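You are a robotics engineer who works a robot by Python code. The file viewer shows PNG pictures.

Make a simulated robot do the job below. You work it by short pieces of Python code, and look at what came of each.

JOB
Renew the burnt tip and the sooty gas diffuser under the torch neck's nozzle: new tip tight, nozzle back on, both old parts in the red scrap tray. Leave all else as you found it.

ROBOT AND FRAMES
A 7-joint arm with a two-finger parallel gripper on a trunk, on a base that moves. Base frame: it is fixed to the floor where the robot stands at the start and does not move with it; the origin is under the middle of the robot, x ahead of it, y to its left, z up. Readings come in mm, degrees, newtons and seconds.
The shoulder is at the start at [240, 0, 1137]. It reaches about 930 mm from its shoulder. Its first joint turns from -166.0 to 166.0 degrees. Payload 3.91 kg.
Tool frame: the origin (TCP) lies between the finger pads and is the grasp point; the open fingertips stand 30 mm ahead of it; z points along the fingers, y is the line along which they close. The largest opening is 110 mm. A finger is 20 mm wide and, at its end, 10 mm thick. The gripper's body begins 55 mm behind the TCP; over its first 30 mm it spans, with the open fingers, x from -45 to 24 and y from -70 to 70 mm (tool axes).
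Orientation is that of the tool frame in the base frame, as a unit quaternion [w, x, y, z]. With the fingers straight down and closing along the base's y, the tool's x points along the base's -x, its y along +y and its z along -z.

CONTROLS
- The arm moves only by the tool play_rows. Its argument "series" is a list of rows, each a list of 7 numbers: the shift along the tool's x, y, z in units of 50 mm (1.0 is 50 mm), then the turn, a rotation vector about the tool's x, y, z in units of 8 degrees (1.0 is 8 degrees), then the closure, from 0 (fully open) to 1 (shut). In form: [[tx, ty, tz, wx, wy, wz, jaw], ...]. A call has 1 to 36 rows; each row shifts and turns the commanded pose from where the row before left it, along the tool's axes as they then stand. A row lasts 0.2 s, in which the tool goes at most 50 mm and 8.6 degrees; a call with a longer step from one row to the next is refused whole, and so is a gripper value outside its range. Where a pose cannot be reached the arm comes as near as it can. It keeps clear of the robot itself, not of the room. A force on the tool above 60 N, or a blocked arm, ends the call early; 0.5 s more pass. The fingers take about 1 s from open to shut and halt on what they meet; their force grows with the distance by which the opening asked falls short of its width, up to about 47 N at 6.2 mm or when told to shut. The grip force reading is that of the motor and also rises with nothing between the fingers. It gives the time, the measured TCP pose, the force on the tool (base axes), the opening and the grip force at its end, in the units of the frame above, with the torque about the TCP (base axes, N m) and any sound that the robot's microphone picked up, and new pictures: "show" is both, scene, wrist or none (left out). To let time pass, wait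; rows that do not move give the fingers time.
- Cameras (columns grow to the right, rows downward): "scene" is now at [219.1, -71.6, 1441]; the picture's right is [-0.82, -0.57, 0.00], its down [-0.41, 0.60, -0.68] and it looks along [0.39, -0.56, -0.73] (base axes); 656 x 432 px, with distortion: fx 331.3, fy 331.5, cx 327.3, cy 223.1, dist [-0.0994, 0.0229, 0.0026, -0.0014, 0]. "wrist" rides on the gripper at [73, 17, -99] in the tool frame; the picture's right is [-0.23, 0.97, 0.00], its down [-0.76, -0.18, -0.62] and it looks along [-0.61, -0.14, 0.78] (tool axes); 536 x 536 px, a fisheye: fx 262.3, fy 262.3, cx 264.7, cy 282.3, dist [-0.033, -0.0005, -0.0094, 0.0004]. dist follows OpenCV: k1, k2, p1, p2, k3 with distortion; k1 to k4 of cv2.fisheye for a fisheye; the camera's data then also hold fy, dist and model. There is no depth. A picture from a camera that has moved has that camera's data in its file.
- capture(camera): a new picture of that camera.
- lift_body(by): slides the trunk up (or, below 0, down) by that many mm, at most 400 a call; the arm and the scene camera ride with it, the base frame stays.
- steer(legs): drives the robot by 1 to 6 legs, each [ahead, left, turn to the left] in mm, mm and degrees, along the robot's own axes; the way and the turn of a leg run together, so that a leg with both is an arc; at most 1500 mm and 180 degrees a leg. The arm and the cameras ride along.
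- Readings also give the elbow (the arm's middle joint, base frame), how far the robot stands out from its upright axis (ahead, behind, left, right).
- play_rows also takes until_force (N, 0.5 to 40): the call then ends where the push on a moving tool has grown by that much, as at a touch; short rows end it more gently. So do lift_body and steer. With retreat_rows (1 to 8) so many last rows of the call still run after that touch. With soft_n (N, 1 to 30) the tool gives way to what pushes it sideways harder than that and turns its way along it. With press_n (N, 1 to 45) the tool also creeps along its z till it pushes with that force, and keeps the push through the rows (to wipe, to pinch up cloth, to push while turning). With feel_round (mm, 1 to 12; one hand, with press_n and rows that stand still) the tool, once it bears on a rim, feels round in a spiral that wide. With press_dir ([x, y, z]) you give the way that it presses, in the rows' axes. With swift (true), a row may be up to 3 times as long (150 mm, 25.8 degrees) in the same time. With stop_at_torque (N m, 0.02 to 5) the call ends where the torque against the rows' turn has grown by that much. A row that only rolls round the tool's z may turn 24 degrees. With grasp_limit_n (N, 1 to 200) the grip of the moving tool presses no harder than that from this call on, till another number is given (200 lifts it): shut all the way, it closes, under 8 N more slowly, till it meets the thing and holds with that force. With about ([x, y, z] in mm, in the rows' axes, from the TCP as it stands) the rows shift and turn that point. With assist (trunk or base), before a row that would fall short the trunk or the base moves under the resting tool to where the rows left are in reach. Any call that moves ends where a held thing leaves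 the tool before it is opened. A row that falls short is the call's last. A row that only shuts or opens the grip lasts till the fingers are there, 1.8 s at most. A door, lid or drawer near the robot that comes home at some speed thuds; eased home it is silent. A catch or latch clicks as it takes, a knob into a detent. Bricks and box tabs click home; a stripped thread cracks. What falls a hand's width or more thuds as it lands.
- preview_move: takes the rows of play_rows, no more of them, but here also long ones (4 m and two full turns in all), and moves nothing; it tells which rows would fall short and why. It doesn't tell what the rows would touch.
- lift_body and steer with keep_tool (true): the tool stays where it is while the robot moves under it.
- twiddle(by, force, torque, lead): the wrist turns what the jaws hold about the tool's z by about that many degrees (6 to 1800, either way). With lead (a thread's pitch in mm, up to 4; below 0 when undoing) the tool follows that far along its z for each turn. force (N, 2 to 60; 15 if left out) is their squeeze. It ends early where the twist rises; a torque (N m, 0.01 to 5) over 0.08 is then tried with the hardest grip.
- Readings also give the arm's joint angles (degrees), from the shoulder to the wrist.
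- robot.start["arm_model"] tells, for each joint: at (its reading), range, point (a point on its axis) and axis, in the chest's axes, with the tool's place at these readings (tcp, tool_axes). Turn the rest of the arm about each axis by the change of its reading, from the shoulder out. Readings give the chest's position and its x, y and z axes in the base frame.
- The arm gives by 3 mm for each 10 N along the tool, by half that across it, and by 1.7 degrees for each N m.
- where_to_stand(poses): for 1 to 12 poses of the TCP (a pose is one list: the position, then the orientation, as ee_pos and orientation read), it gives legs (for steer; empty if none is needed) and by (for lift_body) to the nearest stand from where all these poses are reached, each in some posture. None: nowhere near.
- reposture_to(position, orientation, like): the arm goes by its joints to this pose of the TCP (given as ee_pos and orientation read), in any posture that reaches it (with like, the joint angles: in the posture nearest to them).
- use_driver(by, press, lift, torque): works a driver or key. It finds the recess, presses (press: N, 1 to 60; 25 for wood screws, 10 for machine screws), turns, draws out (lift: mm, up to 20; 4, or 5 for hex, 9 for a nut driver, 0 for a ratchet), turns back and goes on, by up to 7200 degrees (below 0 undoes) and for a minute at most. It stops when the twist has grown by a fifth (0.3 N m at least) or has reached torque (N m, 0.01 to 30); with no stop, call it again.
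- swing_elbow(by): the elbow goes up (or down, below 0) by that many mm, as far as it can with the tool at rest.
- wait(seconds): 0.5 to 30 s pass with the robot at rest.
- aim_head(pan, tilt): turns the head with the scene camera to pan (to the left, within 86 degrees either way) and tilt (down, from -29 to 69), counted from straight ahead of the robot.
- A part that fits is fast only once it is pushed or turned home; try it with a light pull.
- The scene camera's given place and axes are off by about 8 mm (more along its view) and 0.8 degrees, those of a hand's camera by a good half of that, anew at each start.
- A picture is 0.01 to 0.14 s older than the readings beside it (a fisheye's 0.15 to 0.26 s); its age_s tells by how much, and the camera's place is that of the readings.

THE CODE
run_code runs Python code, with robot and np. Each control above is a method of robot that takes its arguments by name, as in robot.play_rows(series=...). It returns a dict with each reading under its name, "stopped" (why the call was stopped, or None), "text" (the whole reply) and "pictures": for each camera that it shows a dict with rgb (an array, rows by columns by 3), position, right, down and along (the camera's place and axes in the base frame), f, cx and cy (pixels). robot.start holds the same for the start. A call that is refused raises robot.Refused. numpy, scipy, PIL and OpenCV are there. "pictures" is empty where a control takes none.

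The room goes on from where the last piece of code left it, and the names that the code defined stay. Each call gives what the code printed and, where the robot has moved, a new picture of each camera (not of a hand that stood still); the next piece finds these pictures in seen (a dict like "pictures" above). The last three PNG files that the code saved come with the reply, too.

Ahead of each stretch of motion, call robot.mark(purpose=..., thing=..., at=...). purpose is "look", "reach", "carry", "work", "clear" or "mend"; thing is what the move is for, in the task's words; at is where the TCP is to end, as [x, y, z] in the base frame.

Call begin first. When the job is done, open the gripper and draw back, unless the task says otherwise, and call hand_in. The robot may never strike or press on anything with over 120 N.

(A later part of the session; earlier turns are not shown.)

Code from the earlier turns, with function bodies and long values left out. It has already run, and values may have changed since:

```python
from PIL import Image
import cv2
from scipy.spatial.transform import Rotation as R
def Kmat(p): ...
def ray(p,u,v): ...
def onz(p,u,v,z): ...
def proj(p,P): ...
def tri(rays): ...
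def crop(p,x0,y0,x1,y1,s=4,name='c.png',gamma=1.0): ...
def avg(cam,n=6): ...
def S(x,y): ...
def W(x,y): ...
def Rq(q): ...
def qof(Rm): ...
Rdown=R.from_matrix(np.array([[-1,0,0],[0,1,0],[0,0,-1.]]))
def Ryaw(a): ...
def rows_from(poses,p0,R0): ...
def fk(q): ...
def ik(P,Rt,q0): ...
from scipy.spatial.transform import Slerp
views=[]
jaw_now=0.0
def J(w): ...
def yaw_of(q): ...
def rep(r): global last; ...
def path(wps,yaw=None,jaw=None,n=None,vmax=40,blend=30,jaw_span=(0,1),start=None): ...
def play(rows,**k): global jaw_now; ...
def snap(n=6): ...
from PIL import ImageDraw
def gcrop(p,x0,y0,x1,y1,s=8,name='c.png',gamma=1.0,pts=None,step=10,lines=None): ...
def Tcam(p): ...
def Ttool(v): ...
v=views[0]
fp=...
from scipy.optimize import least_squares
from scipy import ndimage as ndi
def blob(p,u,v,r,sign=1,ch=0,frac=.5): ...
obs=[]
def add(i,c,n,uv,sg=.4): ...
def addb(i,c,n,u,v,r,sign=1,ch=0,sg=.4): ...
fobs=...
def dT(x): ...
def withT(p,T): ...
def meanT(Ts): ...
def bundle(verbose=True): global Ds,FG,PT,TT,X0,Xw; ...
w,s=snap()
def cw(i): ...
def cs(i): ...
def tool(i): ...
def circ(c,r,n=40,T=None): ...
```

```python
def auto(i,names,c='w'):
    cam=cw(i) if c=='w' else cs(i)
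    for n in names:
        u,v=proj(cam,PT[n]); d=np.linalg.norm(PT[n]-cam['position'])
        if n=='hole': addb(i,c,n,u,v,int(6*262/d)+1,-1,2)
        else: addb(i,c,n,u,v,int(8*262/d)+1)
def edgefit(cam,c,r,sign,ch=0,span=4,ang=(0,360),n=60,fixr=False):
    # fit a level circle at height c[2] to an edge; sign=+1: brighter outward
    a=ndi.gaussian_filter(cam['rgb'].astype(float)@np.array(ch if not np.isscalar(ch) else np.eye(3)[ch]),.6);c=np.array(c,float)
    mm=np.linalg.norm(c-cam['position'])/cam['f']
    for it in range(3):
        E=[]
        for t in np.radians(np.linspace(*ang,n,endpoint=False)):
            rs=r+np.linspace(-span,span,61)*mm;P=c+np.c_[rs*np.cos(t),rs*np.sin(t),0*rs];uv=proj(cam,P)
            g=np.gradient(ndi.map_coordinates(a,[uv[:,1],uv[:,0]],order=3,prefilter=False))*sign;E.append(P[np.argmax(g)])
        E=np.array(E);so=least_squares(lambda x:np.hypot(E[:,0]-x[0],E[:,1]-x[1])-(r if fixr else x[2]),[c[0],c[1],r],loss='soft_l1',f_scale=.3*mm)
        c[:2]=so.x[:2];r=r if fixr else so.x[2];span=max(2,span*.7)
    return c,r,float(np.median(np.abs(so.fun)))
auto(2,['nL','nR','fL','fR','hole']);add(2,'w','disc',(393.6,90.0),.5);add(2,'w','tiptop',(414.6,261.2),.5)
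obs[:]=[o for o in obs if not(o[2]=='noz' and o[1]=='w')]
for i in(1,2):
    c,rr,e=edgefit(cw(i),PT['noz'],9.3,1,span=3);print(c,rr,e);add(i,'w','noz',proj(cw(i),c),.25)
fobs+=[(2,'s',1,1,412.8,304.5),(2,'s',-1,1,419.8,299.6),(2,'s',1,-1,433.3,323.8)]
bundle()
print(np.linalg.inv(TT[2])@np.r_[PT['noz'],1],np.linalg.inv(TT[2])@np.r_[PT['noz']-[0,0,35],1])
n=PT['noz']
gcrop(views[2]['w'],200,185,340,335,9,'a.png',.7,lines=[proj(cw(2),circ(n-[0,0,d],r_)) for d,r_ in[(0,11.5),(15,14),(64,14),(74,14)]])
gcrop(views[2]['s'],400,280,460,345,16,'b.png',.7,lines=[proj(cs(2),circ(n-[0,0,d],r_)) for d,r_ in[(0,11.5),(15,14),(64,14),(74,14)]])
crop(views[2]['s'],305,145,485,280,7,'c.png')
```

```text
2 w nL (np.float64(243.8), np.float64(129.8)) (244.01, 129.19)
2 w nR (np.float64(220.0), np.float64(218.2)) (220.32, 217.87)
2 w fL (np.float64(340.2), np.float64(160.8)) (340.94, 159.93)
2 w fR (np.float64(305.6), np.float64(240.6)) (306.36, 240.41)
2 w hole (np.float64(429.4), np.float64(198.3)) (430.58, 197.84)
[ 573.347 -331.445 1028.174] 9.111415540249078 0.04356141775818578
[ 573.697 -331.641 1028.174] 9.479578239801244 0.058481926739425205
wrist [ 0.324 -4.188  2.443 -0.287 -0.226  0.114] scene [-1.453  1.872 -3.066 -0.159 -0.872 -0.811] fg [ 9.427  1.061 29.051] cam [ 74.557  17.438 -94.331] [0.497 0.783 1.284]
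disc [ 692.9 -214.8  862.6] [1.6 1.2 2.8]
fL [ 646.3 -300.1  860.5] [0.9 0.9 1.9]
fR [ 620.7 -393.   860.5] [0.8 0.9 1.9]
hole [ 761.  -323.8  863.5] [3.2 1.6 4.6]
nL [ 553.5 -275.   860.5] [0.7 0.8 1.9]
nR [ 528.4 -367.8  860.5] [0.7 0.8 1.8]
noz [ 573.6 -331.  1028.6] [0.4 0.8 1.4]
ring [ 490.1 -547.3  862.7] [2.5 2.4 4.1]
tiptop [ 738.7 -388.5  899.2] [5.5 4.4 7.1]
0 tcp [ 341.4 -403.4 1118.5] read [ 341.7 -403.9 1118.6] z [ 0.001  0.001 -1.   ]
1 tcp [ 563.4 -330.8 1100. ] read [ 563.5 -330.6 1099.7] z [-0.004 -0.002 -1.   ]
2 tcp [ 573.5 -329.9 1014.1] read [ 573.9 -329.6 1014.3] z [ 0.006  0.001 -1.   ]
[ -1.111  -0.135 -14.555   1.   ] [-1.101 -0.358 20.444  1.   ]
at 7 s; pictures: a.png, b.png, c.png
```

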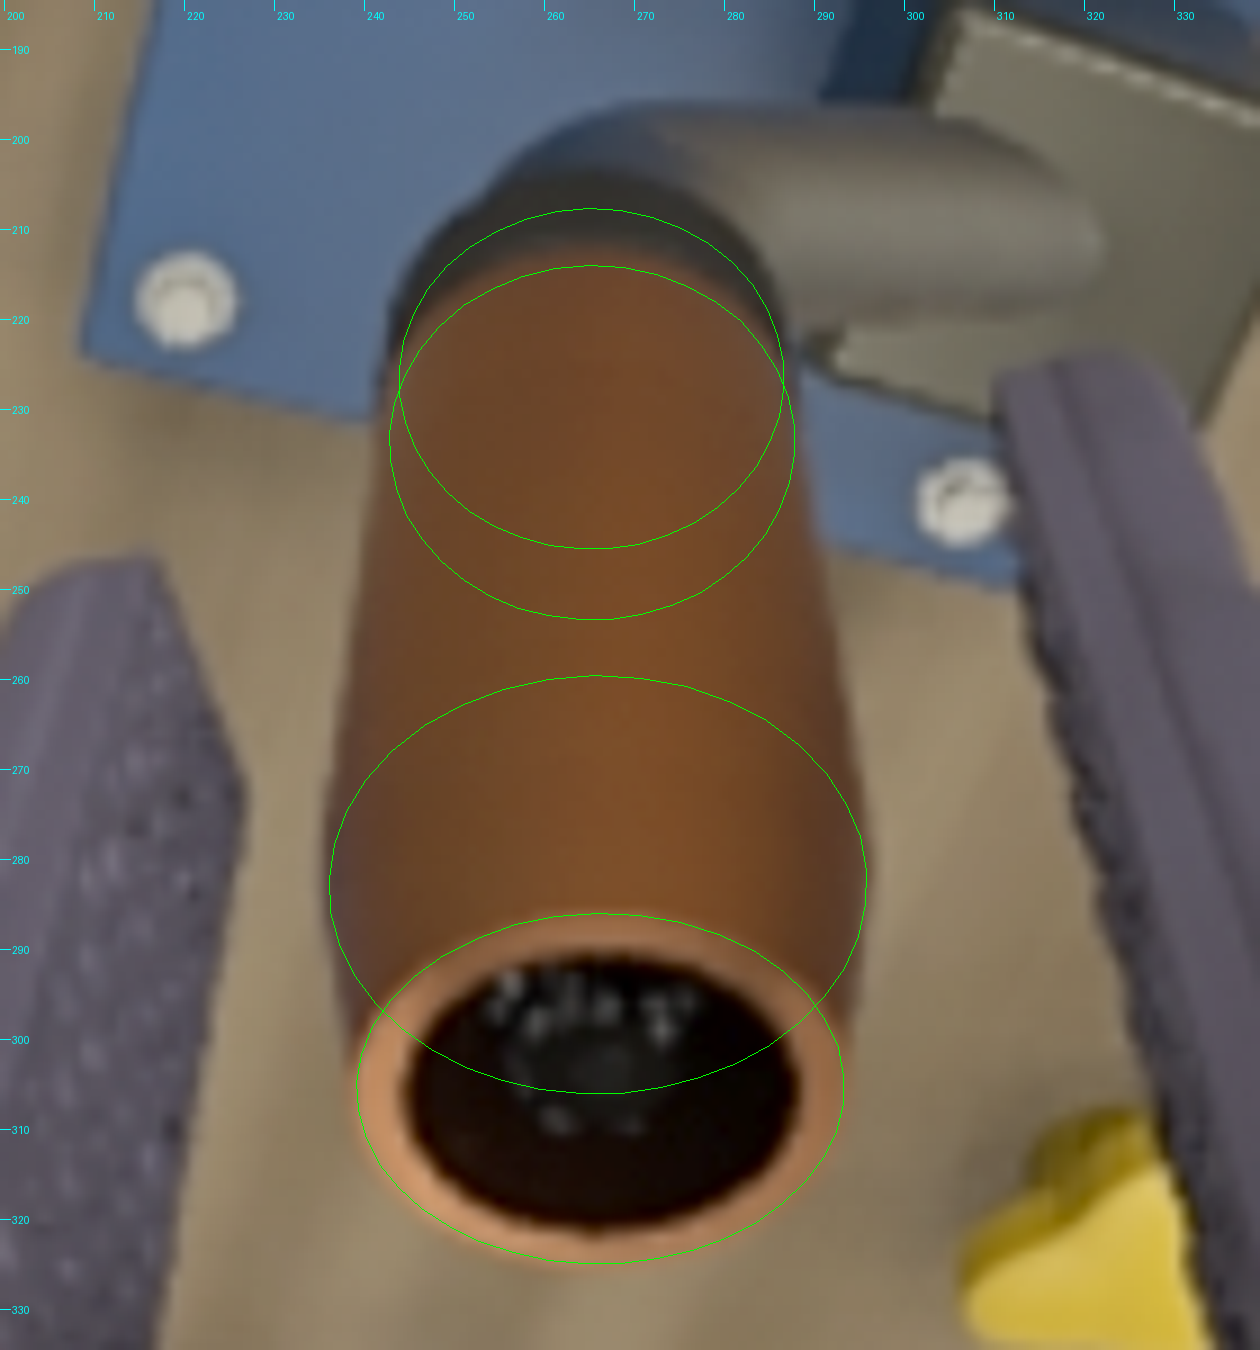

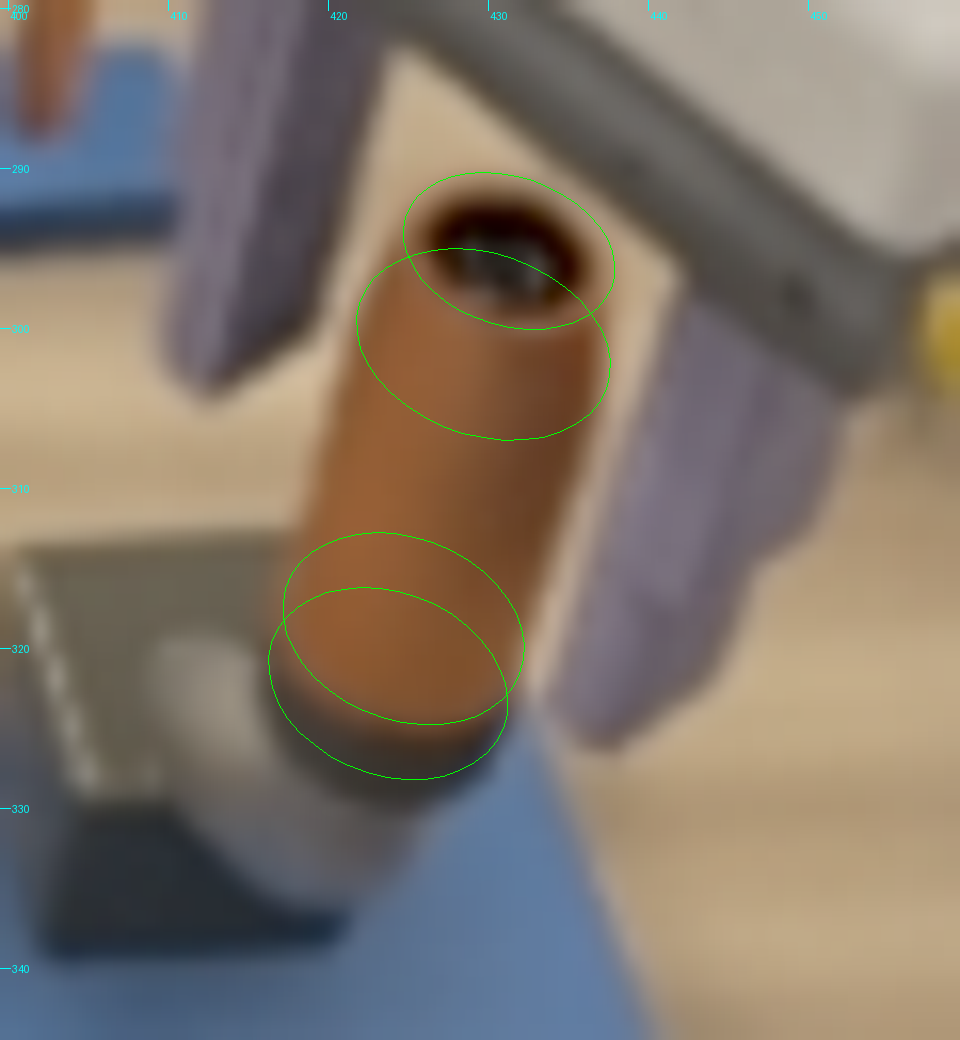

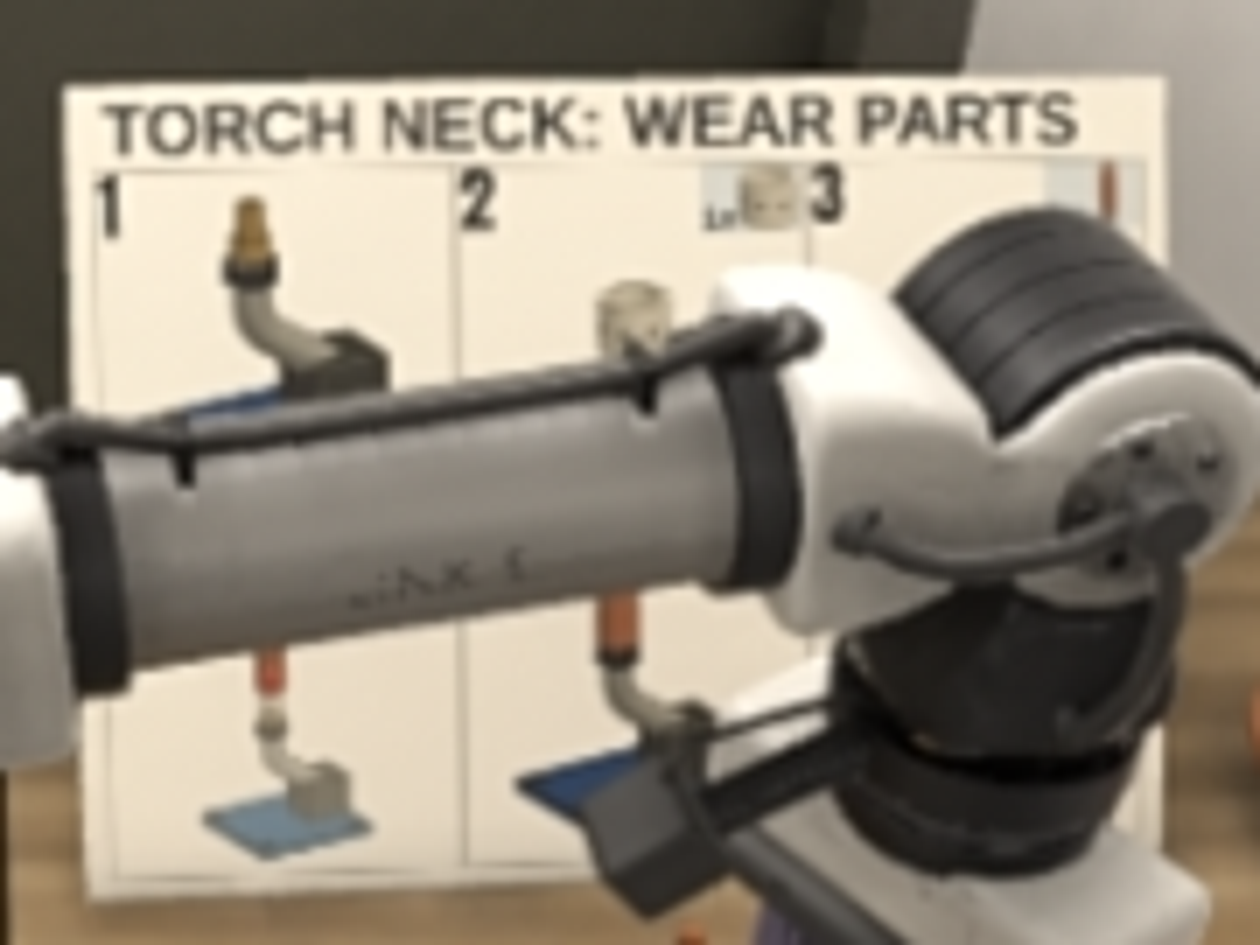

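```python
def mkT(p,Rm):
    T=np.eye(4);T[:3,:3]=Rm.as_matrix();T[:3,3]=p;return T
inv=np.linalg.inv
cmd=mkT([341.6,-403.7,1118.3],Rdown)@inv(Ttool(views[0]))@mkT([563,-331,1100],Ryaw(-75))@inv(Ttool(views[1]))@mkT([573.2,-331.1,1014],Ryaw(-75))
print(cmd,TT[2])
cmd=meanT([cmd,TT[2]])
def path(wps,yaw=None,jaw=None,n=None,vmax=40,blend=30,jaw_span=(0,1),lin=False,rot_span=(0,1)):
    p0=cmd[:3,3].copy();R0=R.from_matrix(cmd[:3,:3])
    R1=R0 if yaw is None else (yaw if isinstance(yaw,R) else Ryaw(yaw))
    P=[p0]+[np.array(w,float) for w in wps]; pts=[P[0]]
    for i in range(1,len(P)-1):
        a,b,c=P[i-1],P[i],P[i+1]; la,lc=np.linalg.norm(b-a),np.linalg.norm(c-b)
        bl=blend if np.isscalar(blend) else blend[i-1]
        A=b+(a-b)/la*min(bl,la*.5);C=b+(c-b)/lc*min(bl,lc*.5)
        pts+=[(1-t)**2*A+2*t*(1-t)*b+t*t*C for t in np.linspace(0,1,12)]
    pts.append(P[-1]);pts=np.array(pts);s=np.r_[0,np.cumsum(np.linalg.norm(np.diff(pts,axis=0),axis=1)+1e-9)]
    ang=np.degrees((R0.inv()*R1).magnitude())/(rot_span[1]-rot_span[0])
    if n is None: n=int(min(36,max(2,np.ceil(s[-1]*1.5/vmax),np.ceil(ang*1.5/8))))
    sl=Slerp([0,1],R.concatenate([R0,R1]));j1=jaw_now if jaw is None else jaw;poses=[]
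    for k in range(1,n+1):
        t=k/n;u=t if lin else min(1,3*t*t-2*t**3);uj=np.clip((t-jaw_span[0])/(jaw_span[1]-jaw_span[0]),0,1)
        ur=np.clip((u-rot_span[0])/(rot_span[1]-rot_span[0]),0,1)
        poses.append(([np.interp(u*s[-1],s,pts[:,i]) for i in range(3)],sl(ur),jaw_now+(j1-jaw_now)*uj))
    return rows_from(poses,p0,R0)
def play(rows,**k):
    global jaw_now,cmd
    r=robot.play_rows(series=rows,**k); jaw_now=rows[-1][6]; rep(r)
    for q in rows: cmd=cmd@dT(np.r_[np.array(q[:3])*50,np.array(q[3:6])*8])
    e=np.array(r['ee_pos'])-cmd[:3,3]; print('   read-cmd',e.round(1))
    if r['stopped'] or 'press_n' in k or 'soft_n' in k or np.linalg.norm(e)>12:
        cmd[:3,3]=r['ee_pos']; print('   resync position')
    return r
def hold(j,n=1): return [[0,0,0,0,0,0,j]]*n
N=np.array([573.6,-331.0])
robot.mark(purpose="reach",thing="nozzle",at=[*N,1012])
r=play(path([[*N,1012]],yaw=-75,jaw=J(34),n=2)+hold(1.0))
if 24<r['grip_width']<31 and np.linalg.norm(r['wrist_force'])<15:
    snap()
    robot.mark(purpose="work",thing="nozzle",at=[*N,1095])
    r=play(path([[*N,1095]],n=18,lin=True),until_force=35)
w,s=snap()
gcrop(w,200,130,350,340,7,'a.png',.7);gcrop(s,400,255,470,345,12,'b.png',.7)
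```

```text
[[  -0.262    0.965    0.005  573.05 ]
 [   0.965    0.262    0.002 -331.169]
 [   0.       0.005   -1.    1013.906]
 [   0.       0.       0.       1.   ]] [[  -0.257    0.966    0.006  573.519]
 [   0.967    0.257    0.001 -329.908]
 [  -0.       0.006   -1.    1014.057]
 [   0.       0.       0.       1.   ]]
t 7.6 pos [574.5, -331.1, 1012.2] yaw -74.7 z [ 0.002 -0.001 -1.   ] F [0.4, 0.7, -0.5] T [-0.01, 0.02, 0.01] w 28.4 gf 47.0 q [-10.0, 96.6, 82.9, 108.6, -98.6, -94.6, -24.5] stop None ["joints allow a turn about the tool's z of: [190.0, -150.0]"]
   read-cmd [ 0.9 -0.1  0.2]
view 3
t 11.6 pos [574.8, -331.6, 1093.9] yaw -74.7 z [ 0.002 -0.001 -1.   ] F [0.1, 0.6, -2.0] T [0.02, 0.0, -0.02] w 28.4 gf 47.0 q [-8.9, 102.0, 75.1, 104.2, -105.5, -101.1, -23.5] stop None ["joints allow a turn about the tool's z of: [190.0, -150.0]", 'heard: pop']
   read-cmd [ 1.2 -0.6 -1.1]
view 4
at 12 s; pictures: scene, wrist, a.png, b.png
```

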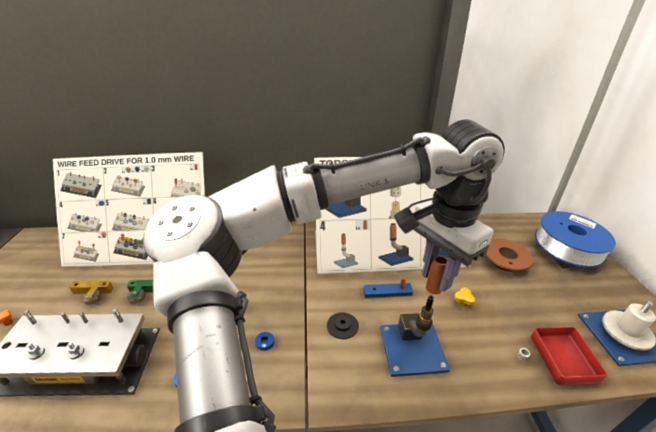

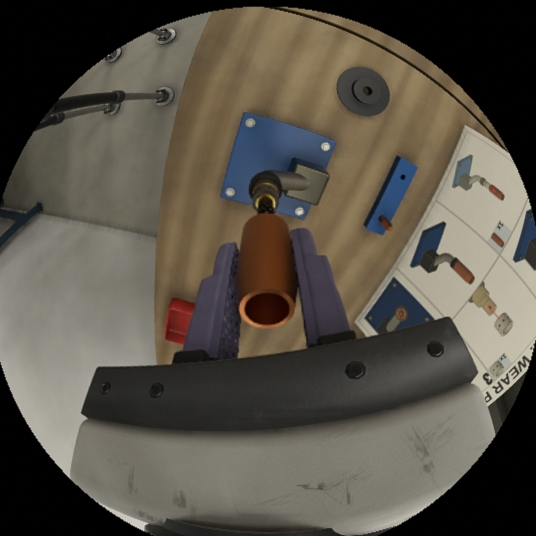

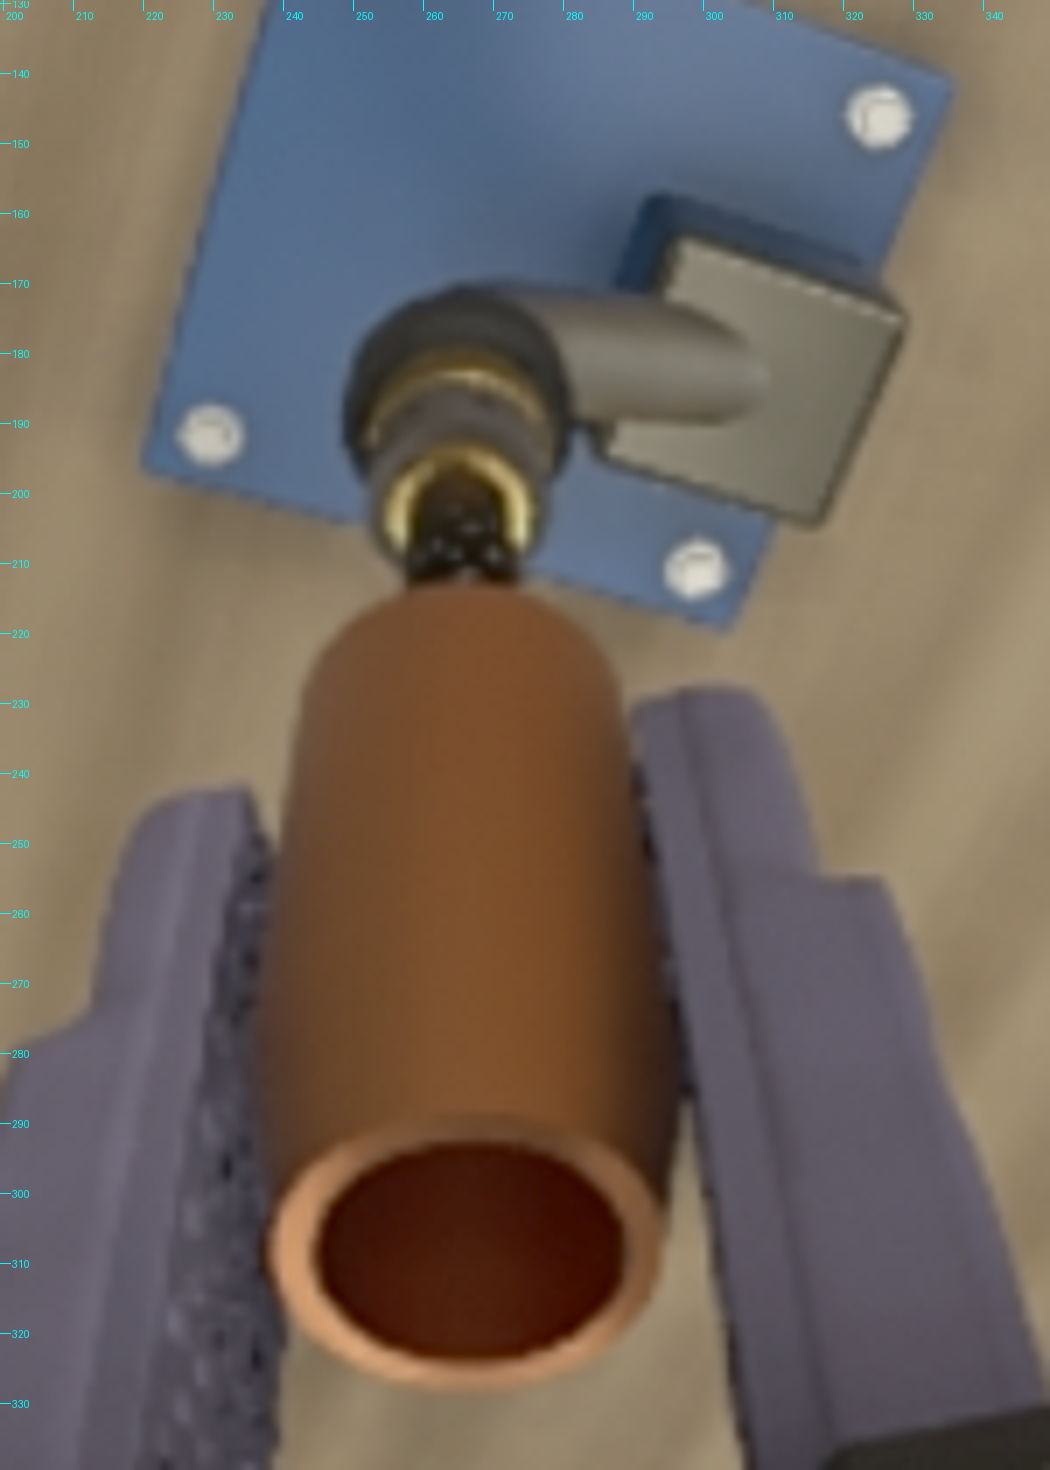

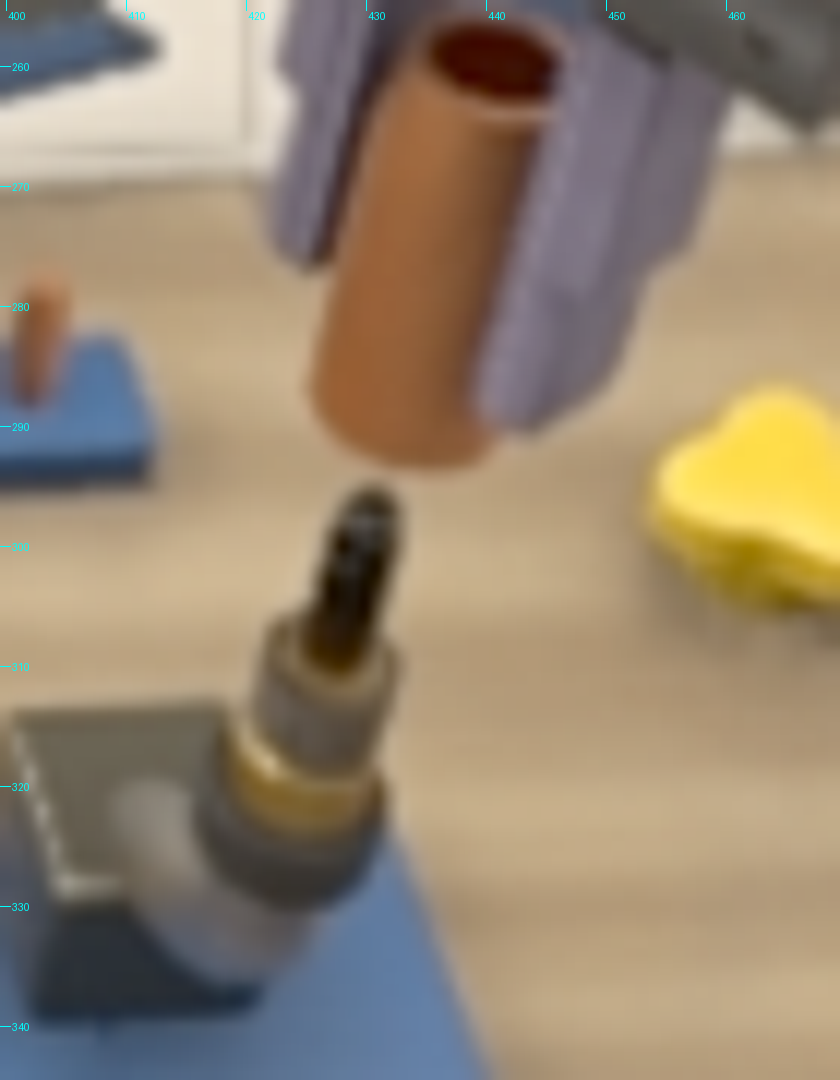

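```python
PK=np.array([572,-190.])
robot.mark(purpose="carry",thing="nozzle",at=[*PK,901])
rows=path([[*PK,1097],[*PK,910]],yaw=-75,blend=70)
print(robot.preview_move(series=rows)['text'])
r=play(rows)
if not r['stopped']:
    r=play(path([[*PK,892]],n=9,lin=True),until_force=4)
w,s=snap()
gcrop(w,170,150,370,350,5,'a.png',.7);crop(s,305,145,485,280,7,'c.png')
```

```text
every row is in reach
t 14.4 pos [573.1, -191.5, 907.6] yaw -74.7 z [ 0.002 -0.001 -1.   ] F [-0.1, 1.1, -1.9] T [0.04, 0.01, -0.01] w 28.4 gf 46.9 q [-33.4, 90.1, 93.9, 127.0, -87.7, -86.9, -18.8] stop None ["joints allow a turn about the tool's z of: [190.0, -150.0]"]
   read-cmd [ 1.1 -1.5 -2.4]
t 16.7 pos [572.3, -190.7, 896.8] yaw -74.7 z [ 0.002 -0.001 -1.   ] F [-0.5, -0.3, -0.9] T [0.02, -0.04, 0.0] w 28.4 gf 46.9 q [-33.5, 89.1, 95.4, 126.9, -86.0, -86.2, -18.7] stop stopped in row 9: the force on the tool changed by as much as was asked; the commanded pose now lies on the row's line, as far along as the tool got ["joints allow a turn about the tool's z of: [190.0, -150.0]", "stopped in row 9: the force on the tool changed by as much as was asked; the commanded pose now lies on the row's line, as far along as the tool got"]
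   read-cmd [ 0.3 -0.7  4.8]
   resync position
view 5
at 17 s; pictures: scene, wrist, a.png, c.png
```

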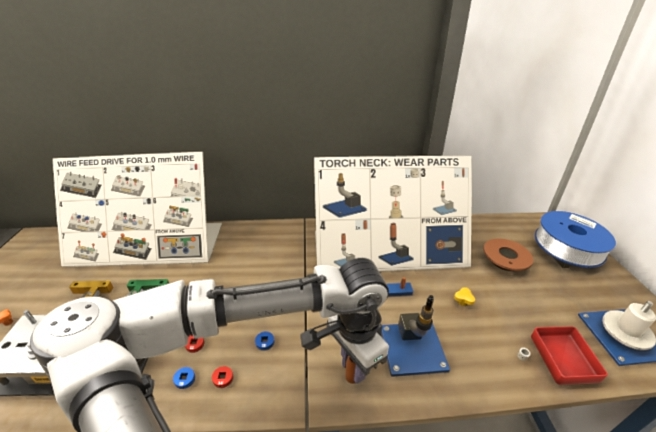

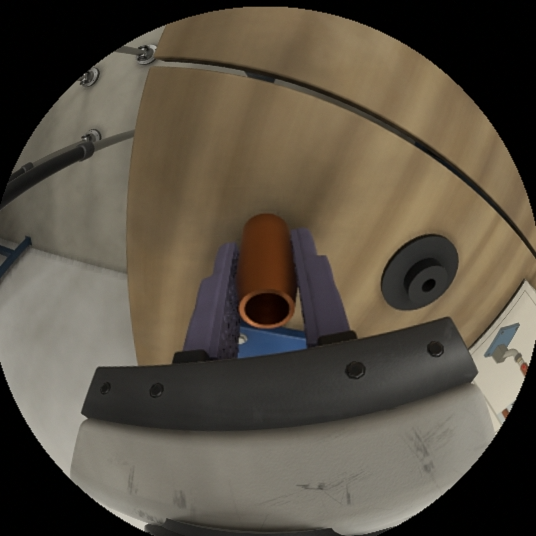

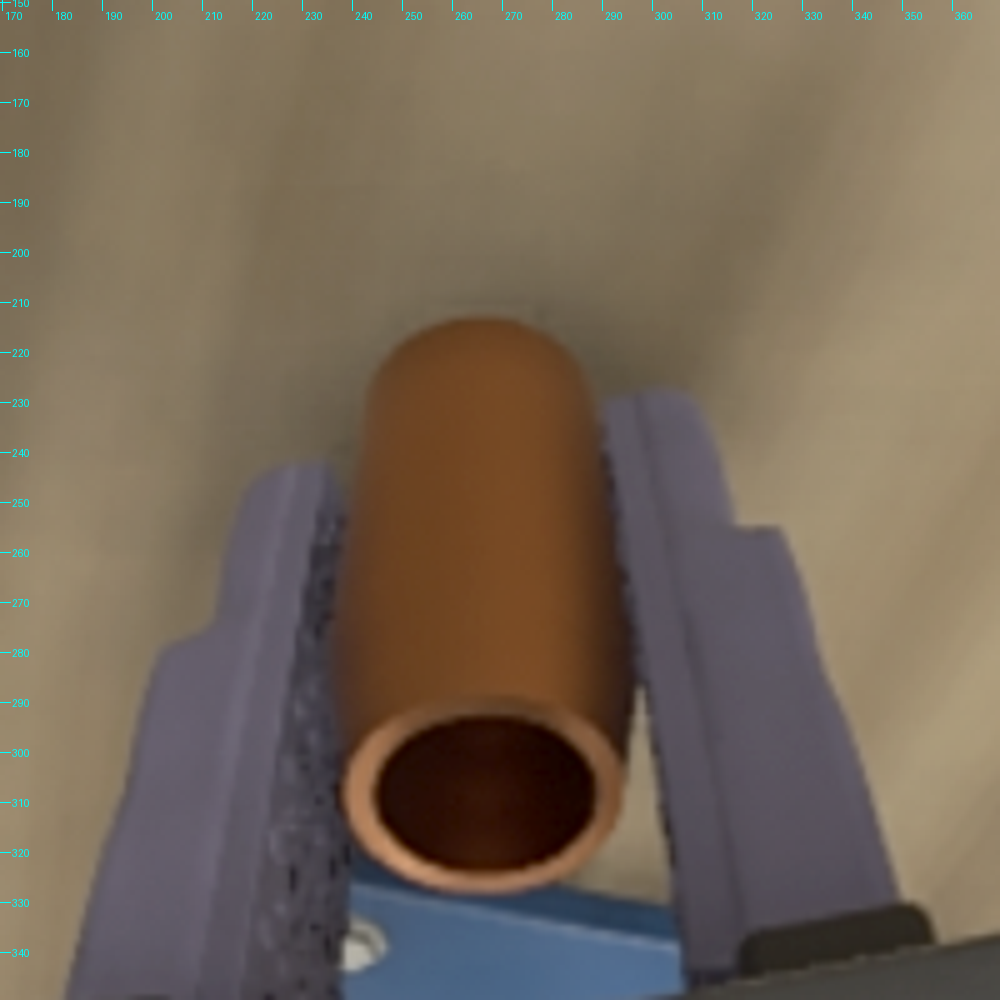

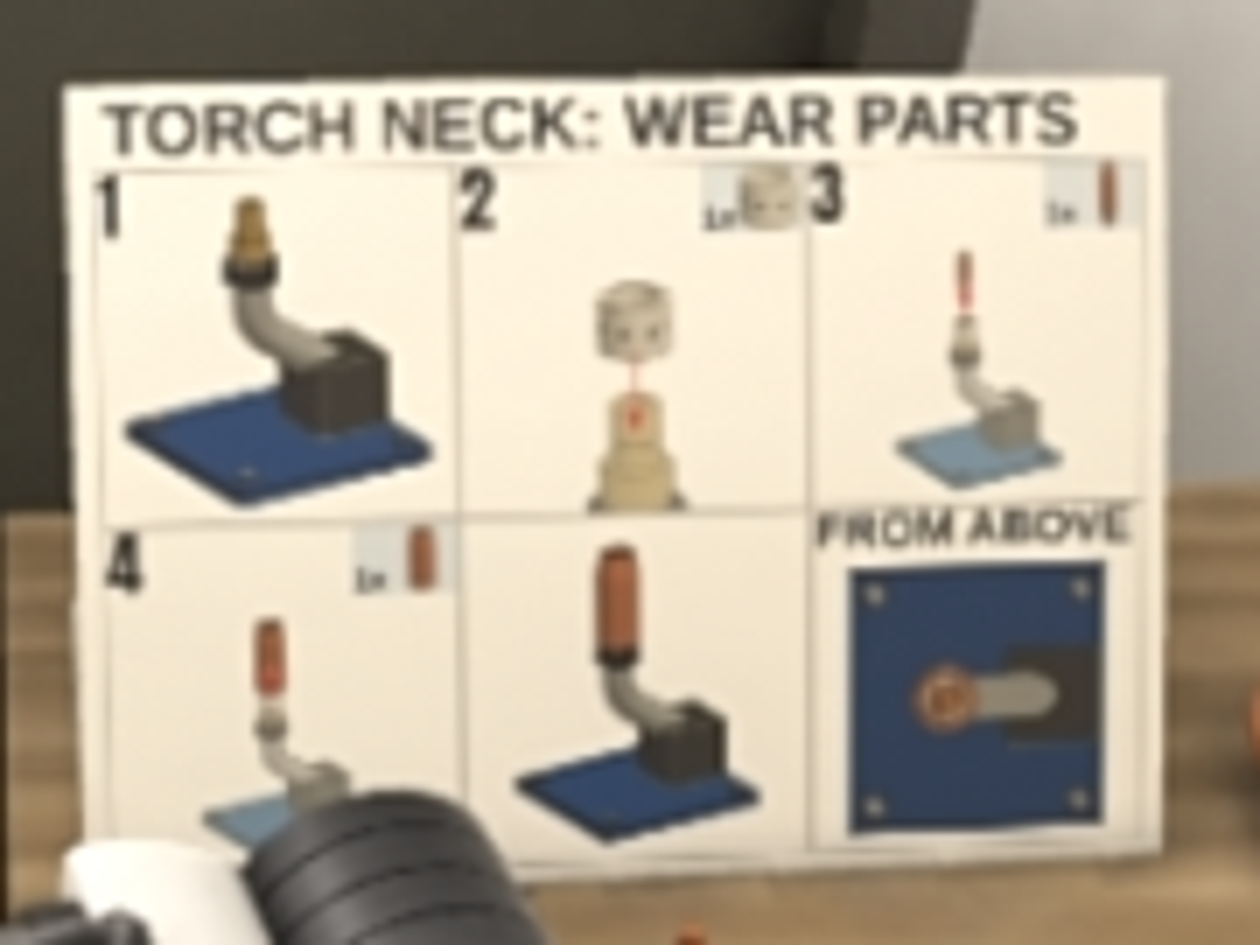

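```python
PKz=896.8
auto(3,['nL','nR','fL','hole']);auto(4,['nL','nR','fL','fR','hole'])
addb(5,'w','disc',428.5,285.5,10,-1)
fobs+=[(4,'w',1,-1,234.8,241.8),(4,'w',1,1,289.8,230.3)]
bundle()
N=PT['noz'][:2].copy()
prof=[(1025,3.5),(1018,5),(994,5),(994,7.5),(990,10.3),(974,10.3),(972,12),(962,12),(962,14.5)]
gcrop(views[4]['w'],235,160,295,225,18,'a.png',.6,lines=[proj(cw(4),circ([*N,z],r_)) for z,r_ in prof[2:]])
gcrop(views[4]['w'],235,160,295,225,18,'c.png',.6)
gcrop(views[5]['s'],405,288,450,338,22,'b.png',.6,lines=[proj(cs(5),circ([*N,z],r_)) for z,r_ in prof])
```

```text
3 w nL (np.float64(244.4), np.float64(127.6)) (246.09, 127.87)
3 w nR (np.float64(219.8), np.float64(216.9)) (221.17, 217.08)
3 w fL (np.float64(341.9), np.float64(159.6)) (343.46, 160.04)
3 w hole (np.float64(431.8), np.float64(198.7)) (433.29, 199.38)
4 w nL (np.float64(249.8), np.float64(122.3)) (249.84, 122.27)
4 w nR (np.float64(229.6), np.float64(191.2)) (229.74, 191.66)
4 w fL (np.float64(324.5), np.float64(146.1)) (325.14, 146.17)
4 w fR (np.float64(298.4), np.float64(210.4)) (298.99, 210.92)
4 w hole (np.float64(401.4), np.float64(176.4)) (402.44, 176.71)
5 w disc (428.5, 285.5) (428.31, 284.83)
wrist [ 0.418 -4.452  2.649 -0.366 -0.214  0.217] scene [-1.559  2.553 -2.663 -0.036 -0.837 -0.738] fg [ 9.386  1.023 29.016] cam [ 74.614  17.41  -94.246] [0.443 0.738 1.211]
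disc [ 693.6 -215.3  863.7] [0.8 0.8 1.6]
fL [ 647.3 -300.4  860.6] [0.7 0.7 1.5]
fR [ 621.6 -393.4  860.6] [0.6 0.8 1.5]
hole [ 762.8 -324.5  863.1] [2.4 1.3 3.6]
nL [ 554.4 -275.2  860.7] [0.5 0.7 1.5]
nR [ 529.1 -368.   860.6] [0.5 0.7 1.5]
noz [ 574.  -331.1 1028.8] [0.4 0.7 1.4]
ring [ 490.9 -547.7  862.2] [2.4 2.3 4. ]
tiptop [ 739.4 -388.9  899.8] [5.4 4.4 7. ]
0 tcp [ 341.5 -403.4 1118.5] read [ 341.7 -403.9 1118.6] z [ 0.002  0.001 -1.   ]
1 tcp [ 563.6 -330.8 1100.1] read [ 563.5 -330.6 1099.7] z [-0.002 -0.003 -1.   ]
2 tcp [ 574.  -330.  1014.3] read [ 573.9 -329.6 1014.3] z [ 0.008  0.001 -1.   ]
3 tcp [ 573.9 -331.2 1012.1] read [ 574.5 -331.1 1012.2] z [-0.001 -0.001 -1.   ]
4 tcp [ 573.9 -331.3 1094.1] read [ 574.8 -331.6 1093.9] z [ 0.002 -0.    -1.   ]
5 tcp [ 572.9 -190.7  896.4] read [ 572.3 -190.7  896.8] z [ 0.001 -0.001 -1.   ]
at 17 s; pictures: a.png, c.png, b.png
```

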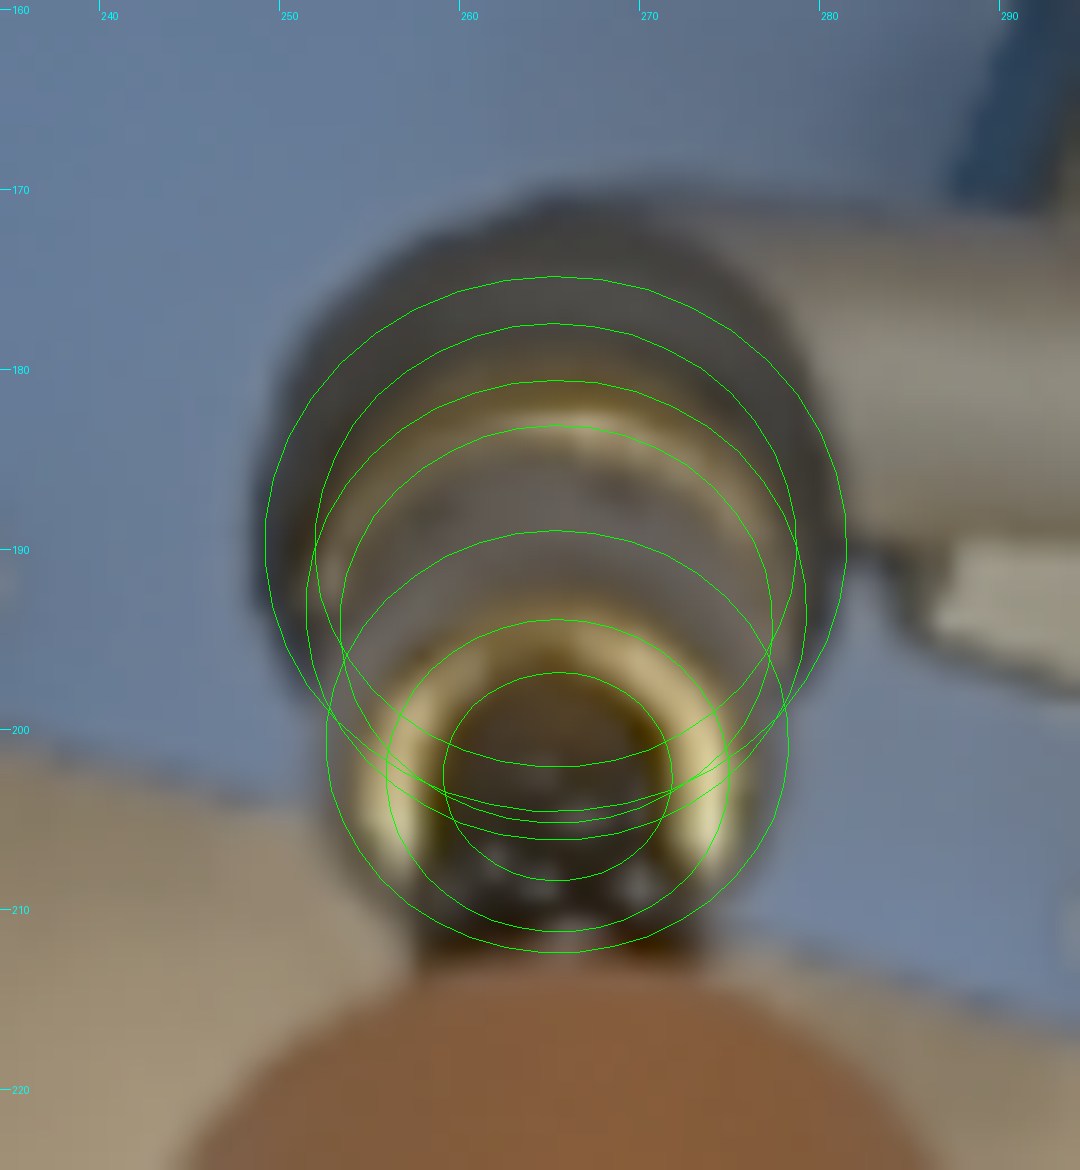

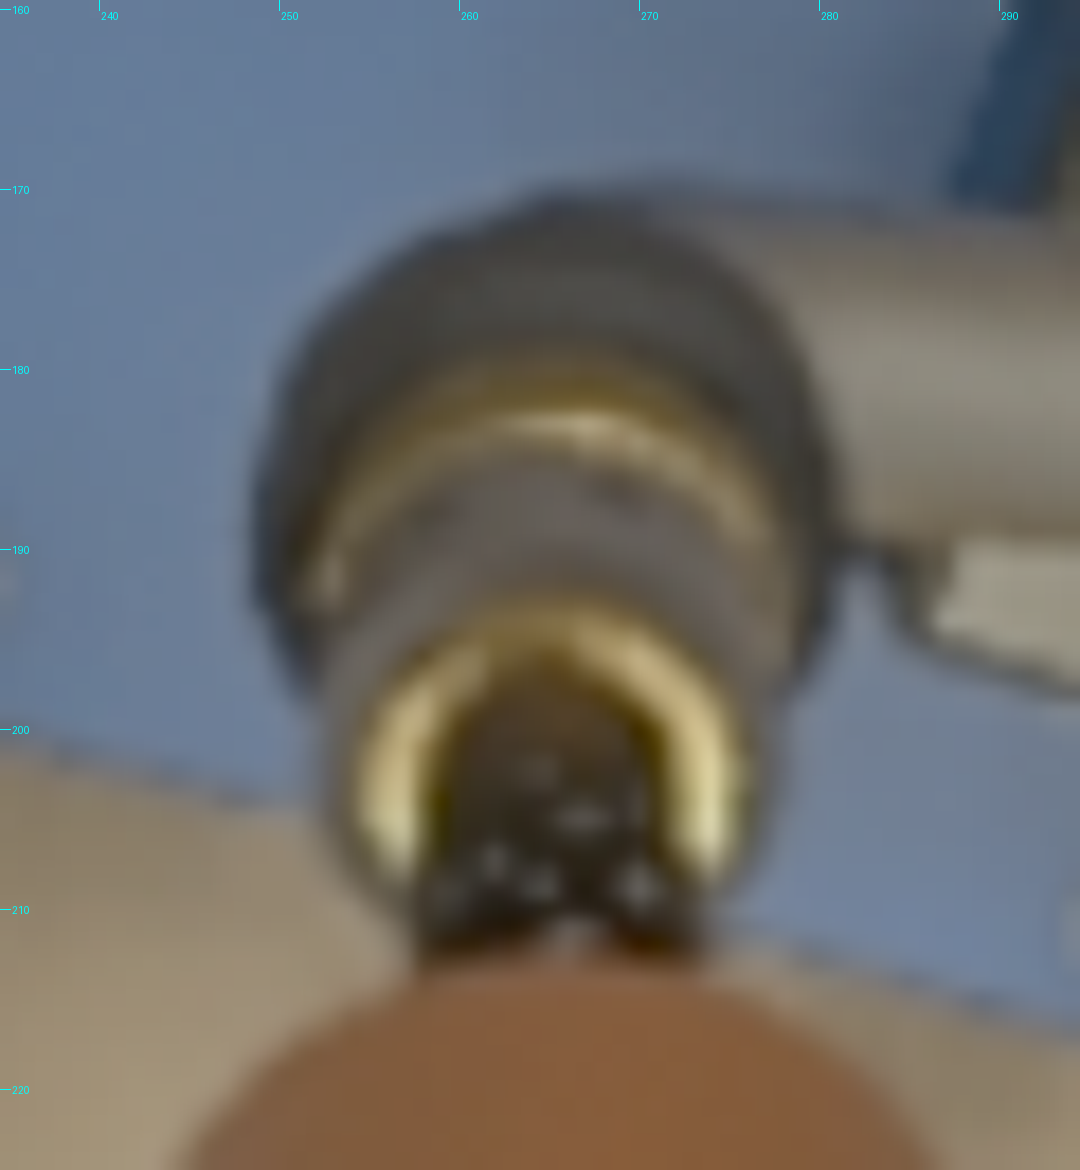

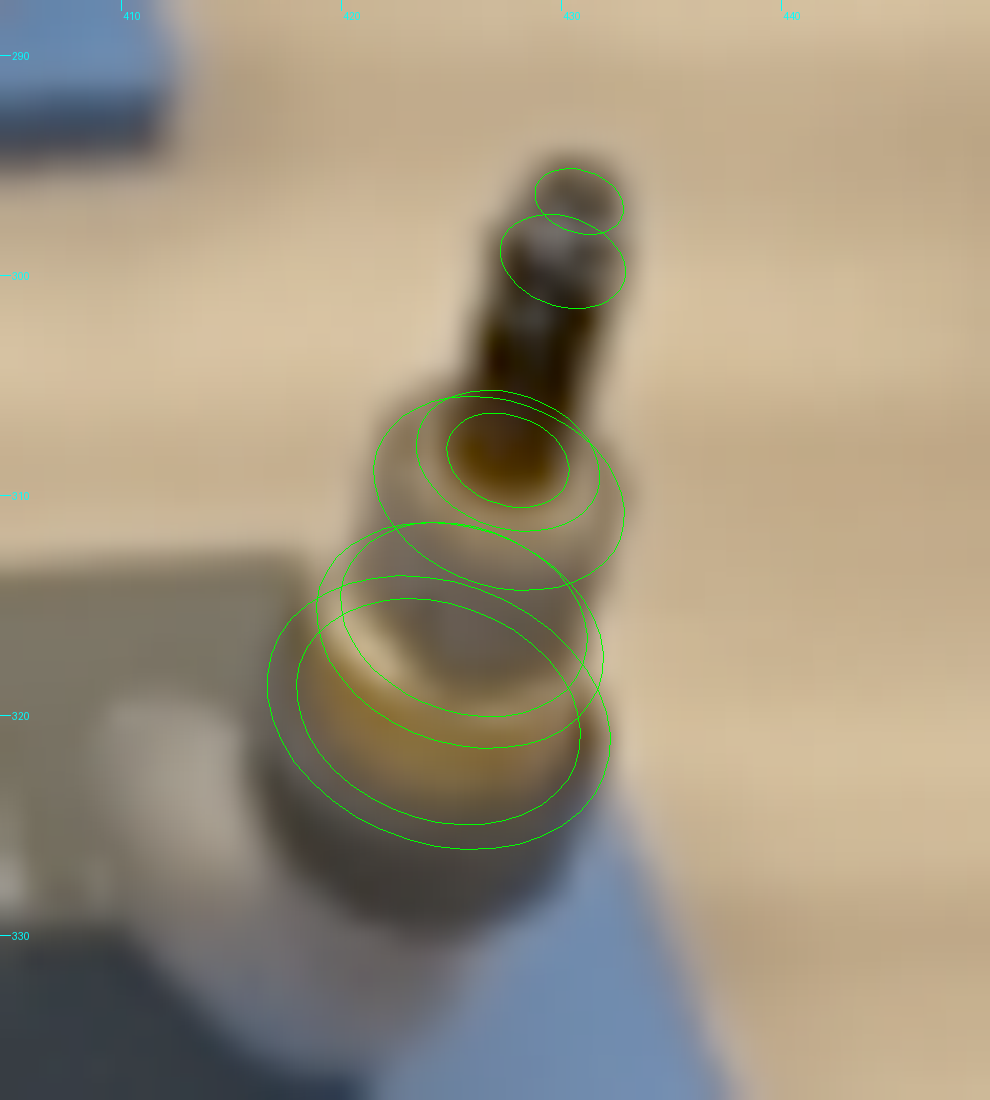

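```python
robot.mark(purpose="clear",thing="nozzle",at=[*PK,PKz])
play(hold(J(46)))
PKc=cmd[:3,3].copy()
robot.mark(purpose="reach",thing="burnt tip",at=[*N,1031])
r=play(path([[*PKc[:2],1088],[*N,1088],[*N,1031]],yaw=-75,blend=[80,28],jaw=J(24),jaw_span=(.35,.7)))
w,s=snap()
i=len(views)-1
auto(i,['nL','nR','fL','hole'])
bundle(False);print(TT[i],PT['noz'])
gcrop(w,215,185,325,305,10,'a.png',.6,pts=proj(cw(i),[(TT[i]@[0,0,z,1])[:3] for z in(5.5,30,37)]));gcrop(s,400,255,470,345,12,'b.png',.7)
```

```text
t 17.4 pos [572.3, -190.7, 896.8] yaw -74.7 z [ 0.002 -0.001 -1.   ] F [-0.8, 0.4, -0.2] T [0.0, 0.0, -0.03] w 45.4 gf 0.2 q [-33.5, 89.1, 95.4, 126.9, -86.0, -86.2, -18.7] stop None ['mean force: [0.29, 0.14, 0.15]', "joints allow a turn about the tool's z of: [190.0, -150.0]"]
   read-cmd [0. 0. 0.]
t 20.6 pos [573.1, -331.7, 1030.0] yaw -74.7 z [ 0.002 -0.001 -1.   ] F [-0.6, 0.2, 0.2] T [0.0, -0.01, 0.0] w 23.4 gf 0.0 q [-10.3, 100.5, 82.8, 107.9, -102.2, -93.5, -23.9] stop None ["joints allow a turn about the tool's z of: [190.0, -150.0]"]
   read-cmd [-0.9 -0.6 -1. ]
view 6
6 w nL (np.float64(247.9), np.float64(126.4)) (247.42, 126.85)
6 w nR (np.float64(224.1), np.float64(210.4)) (223.78, 210.45)
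6 w fL (np.float64(339.3), np.float64(156.4)) (338.37, 156.55)
6 w hole (np.float64(425.9), np.float64(193.5)) (424.9, 193.39)
[[  -0.263    0.965    0.002  573.146]
 [   0.965    0.263    0.    -331.078]
 [  -0.001    0.002   -1.    1030.289]
 [   0.       0.       0.       1.   ]] [ 573.938 -331.223 1028.712]
at 21 s; pictures: scene, wrist, a.png, b.png
```

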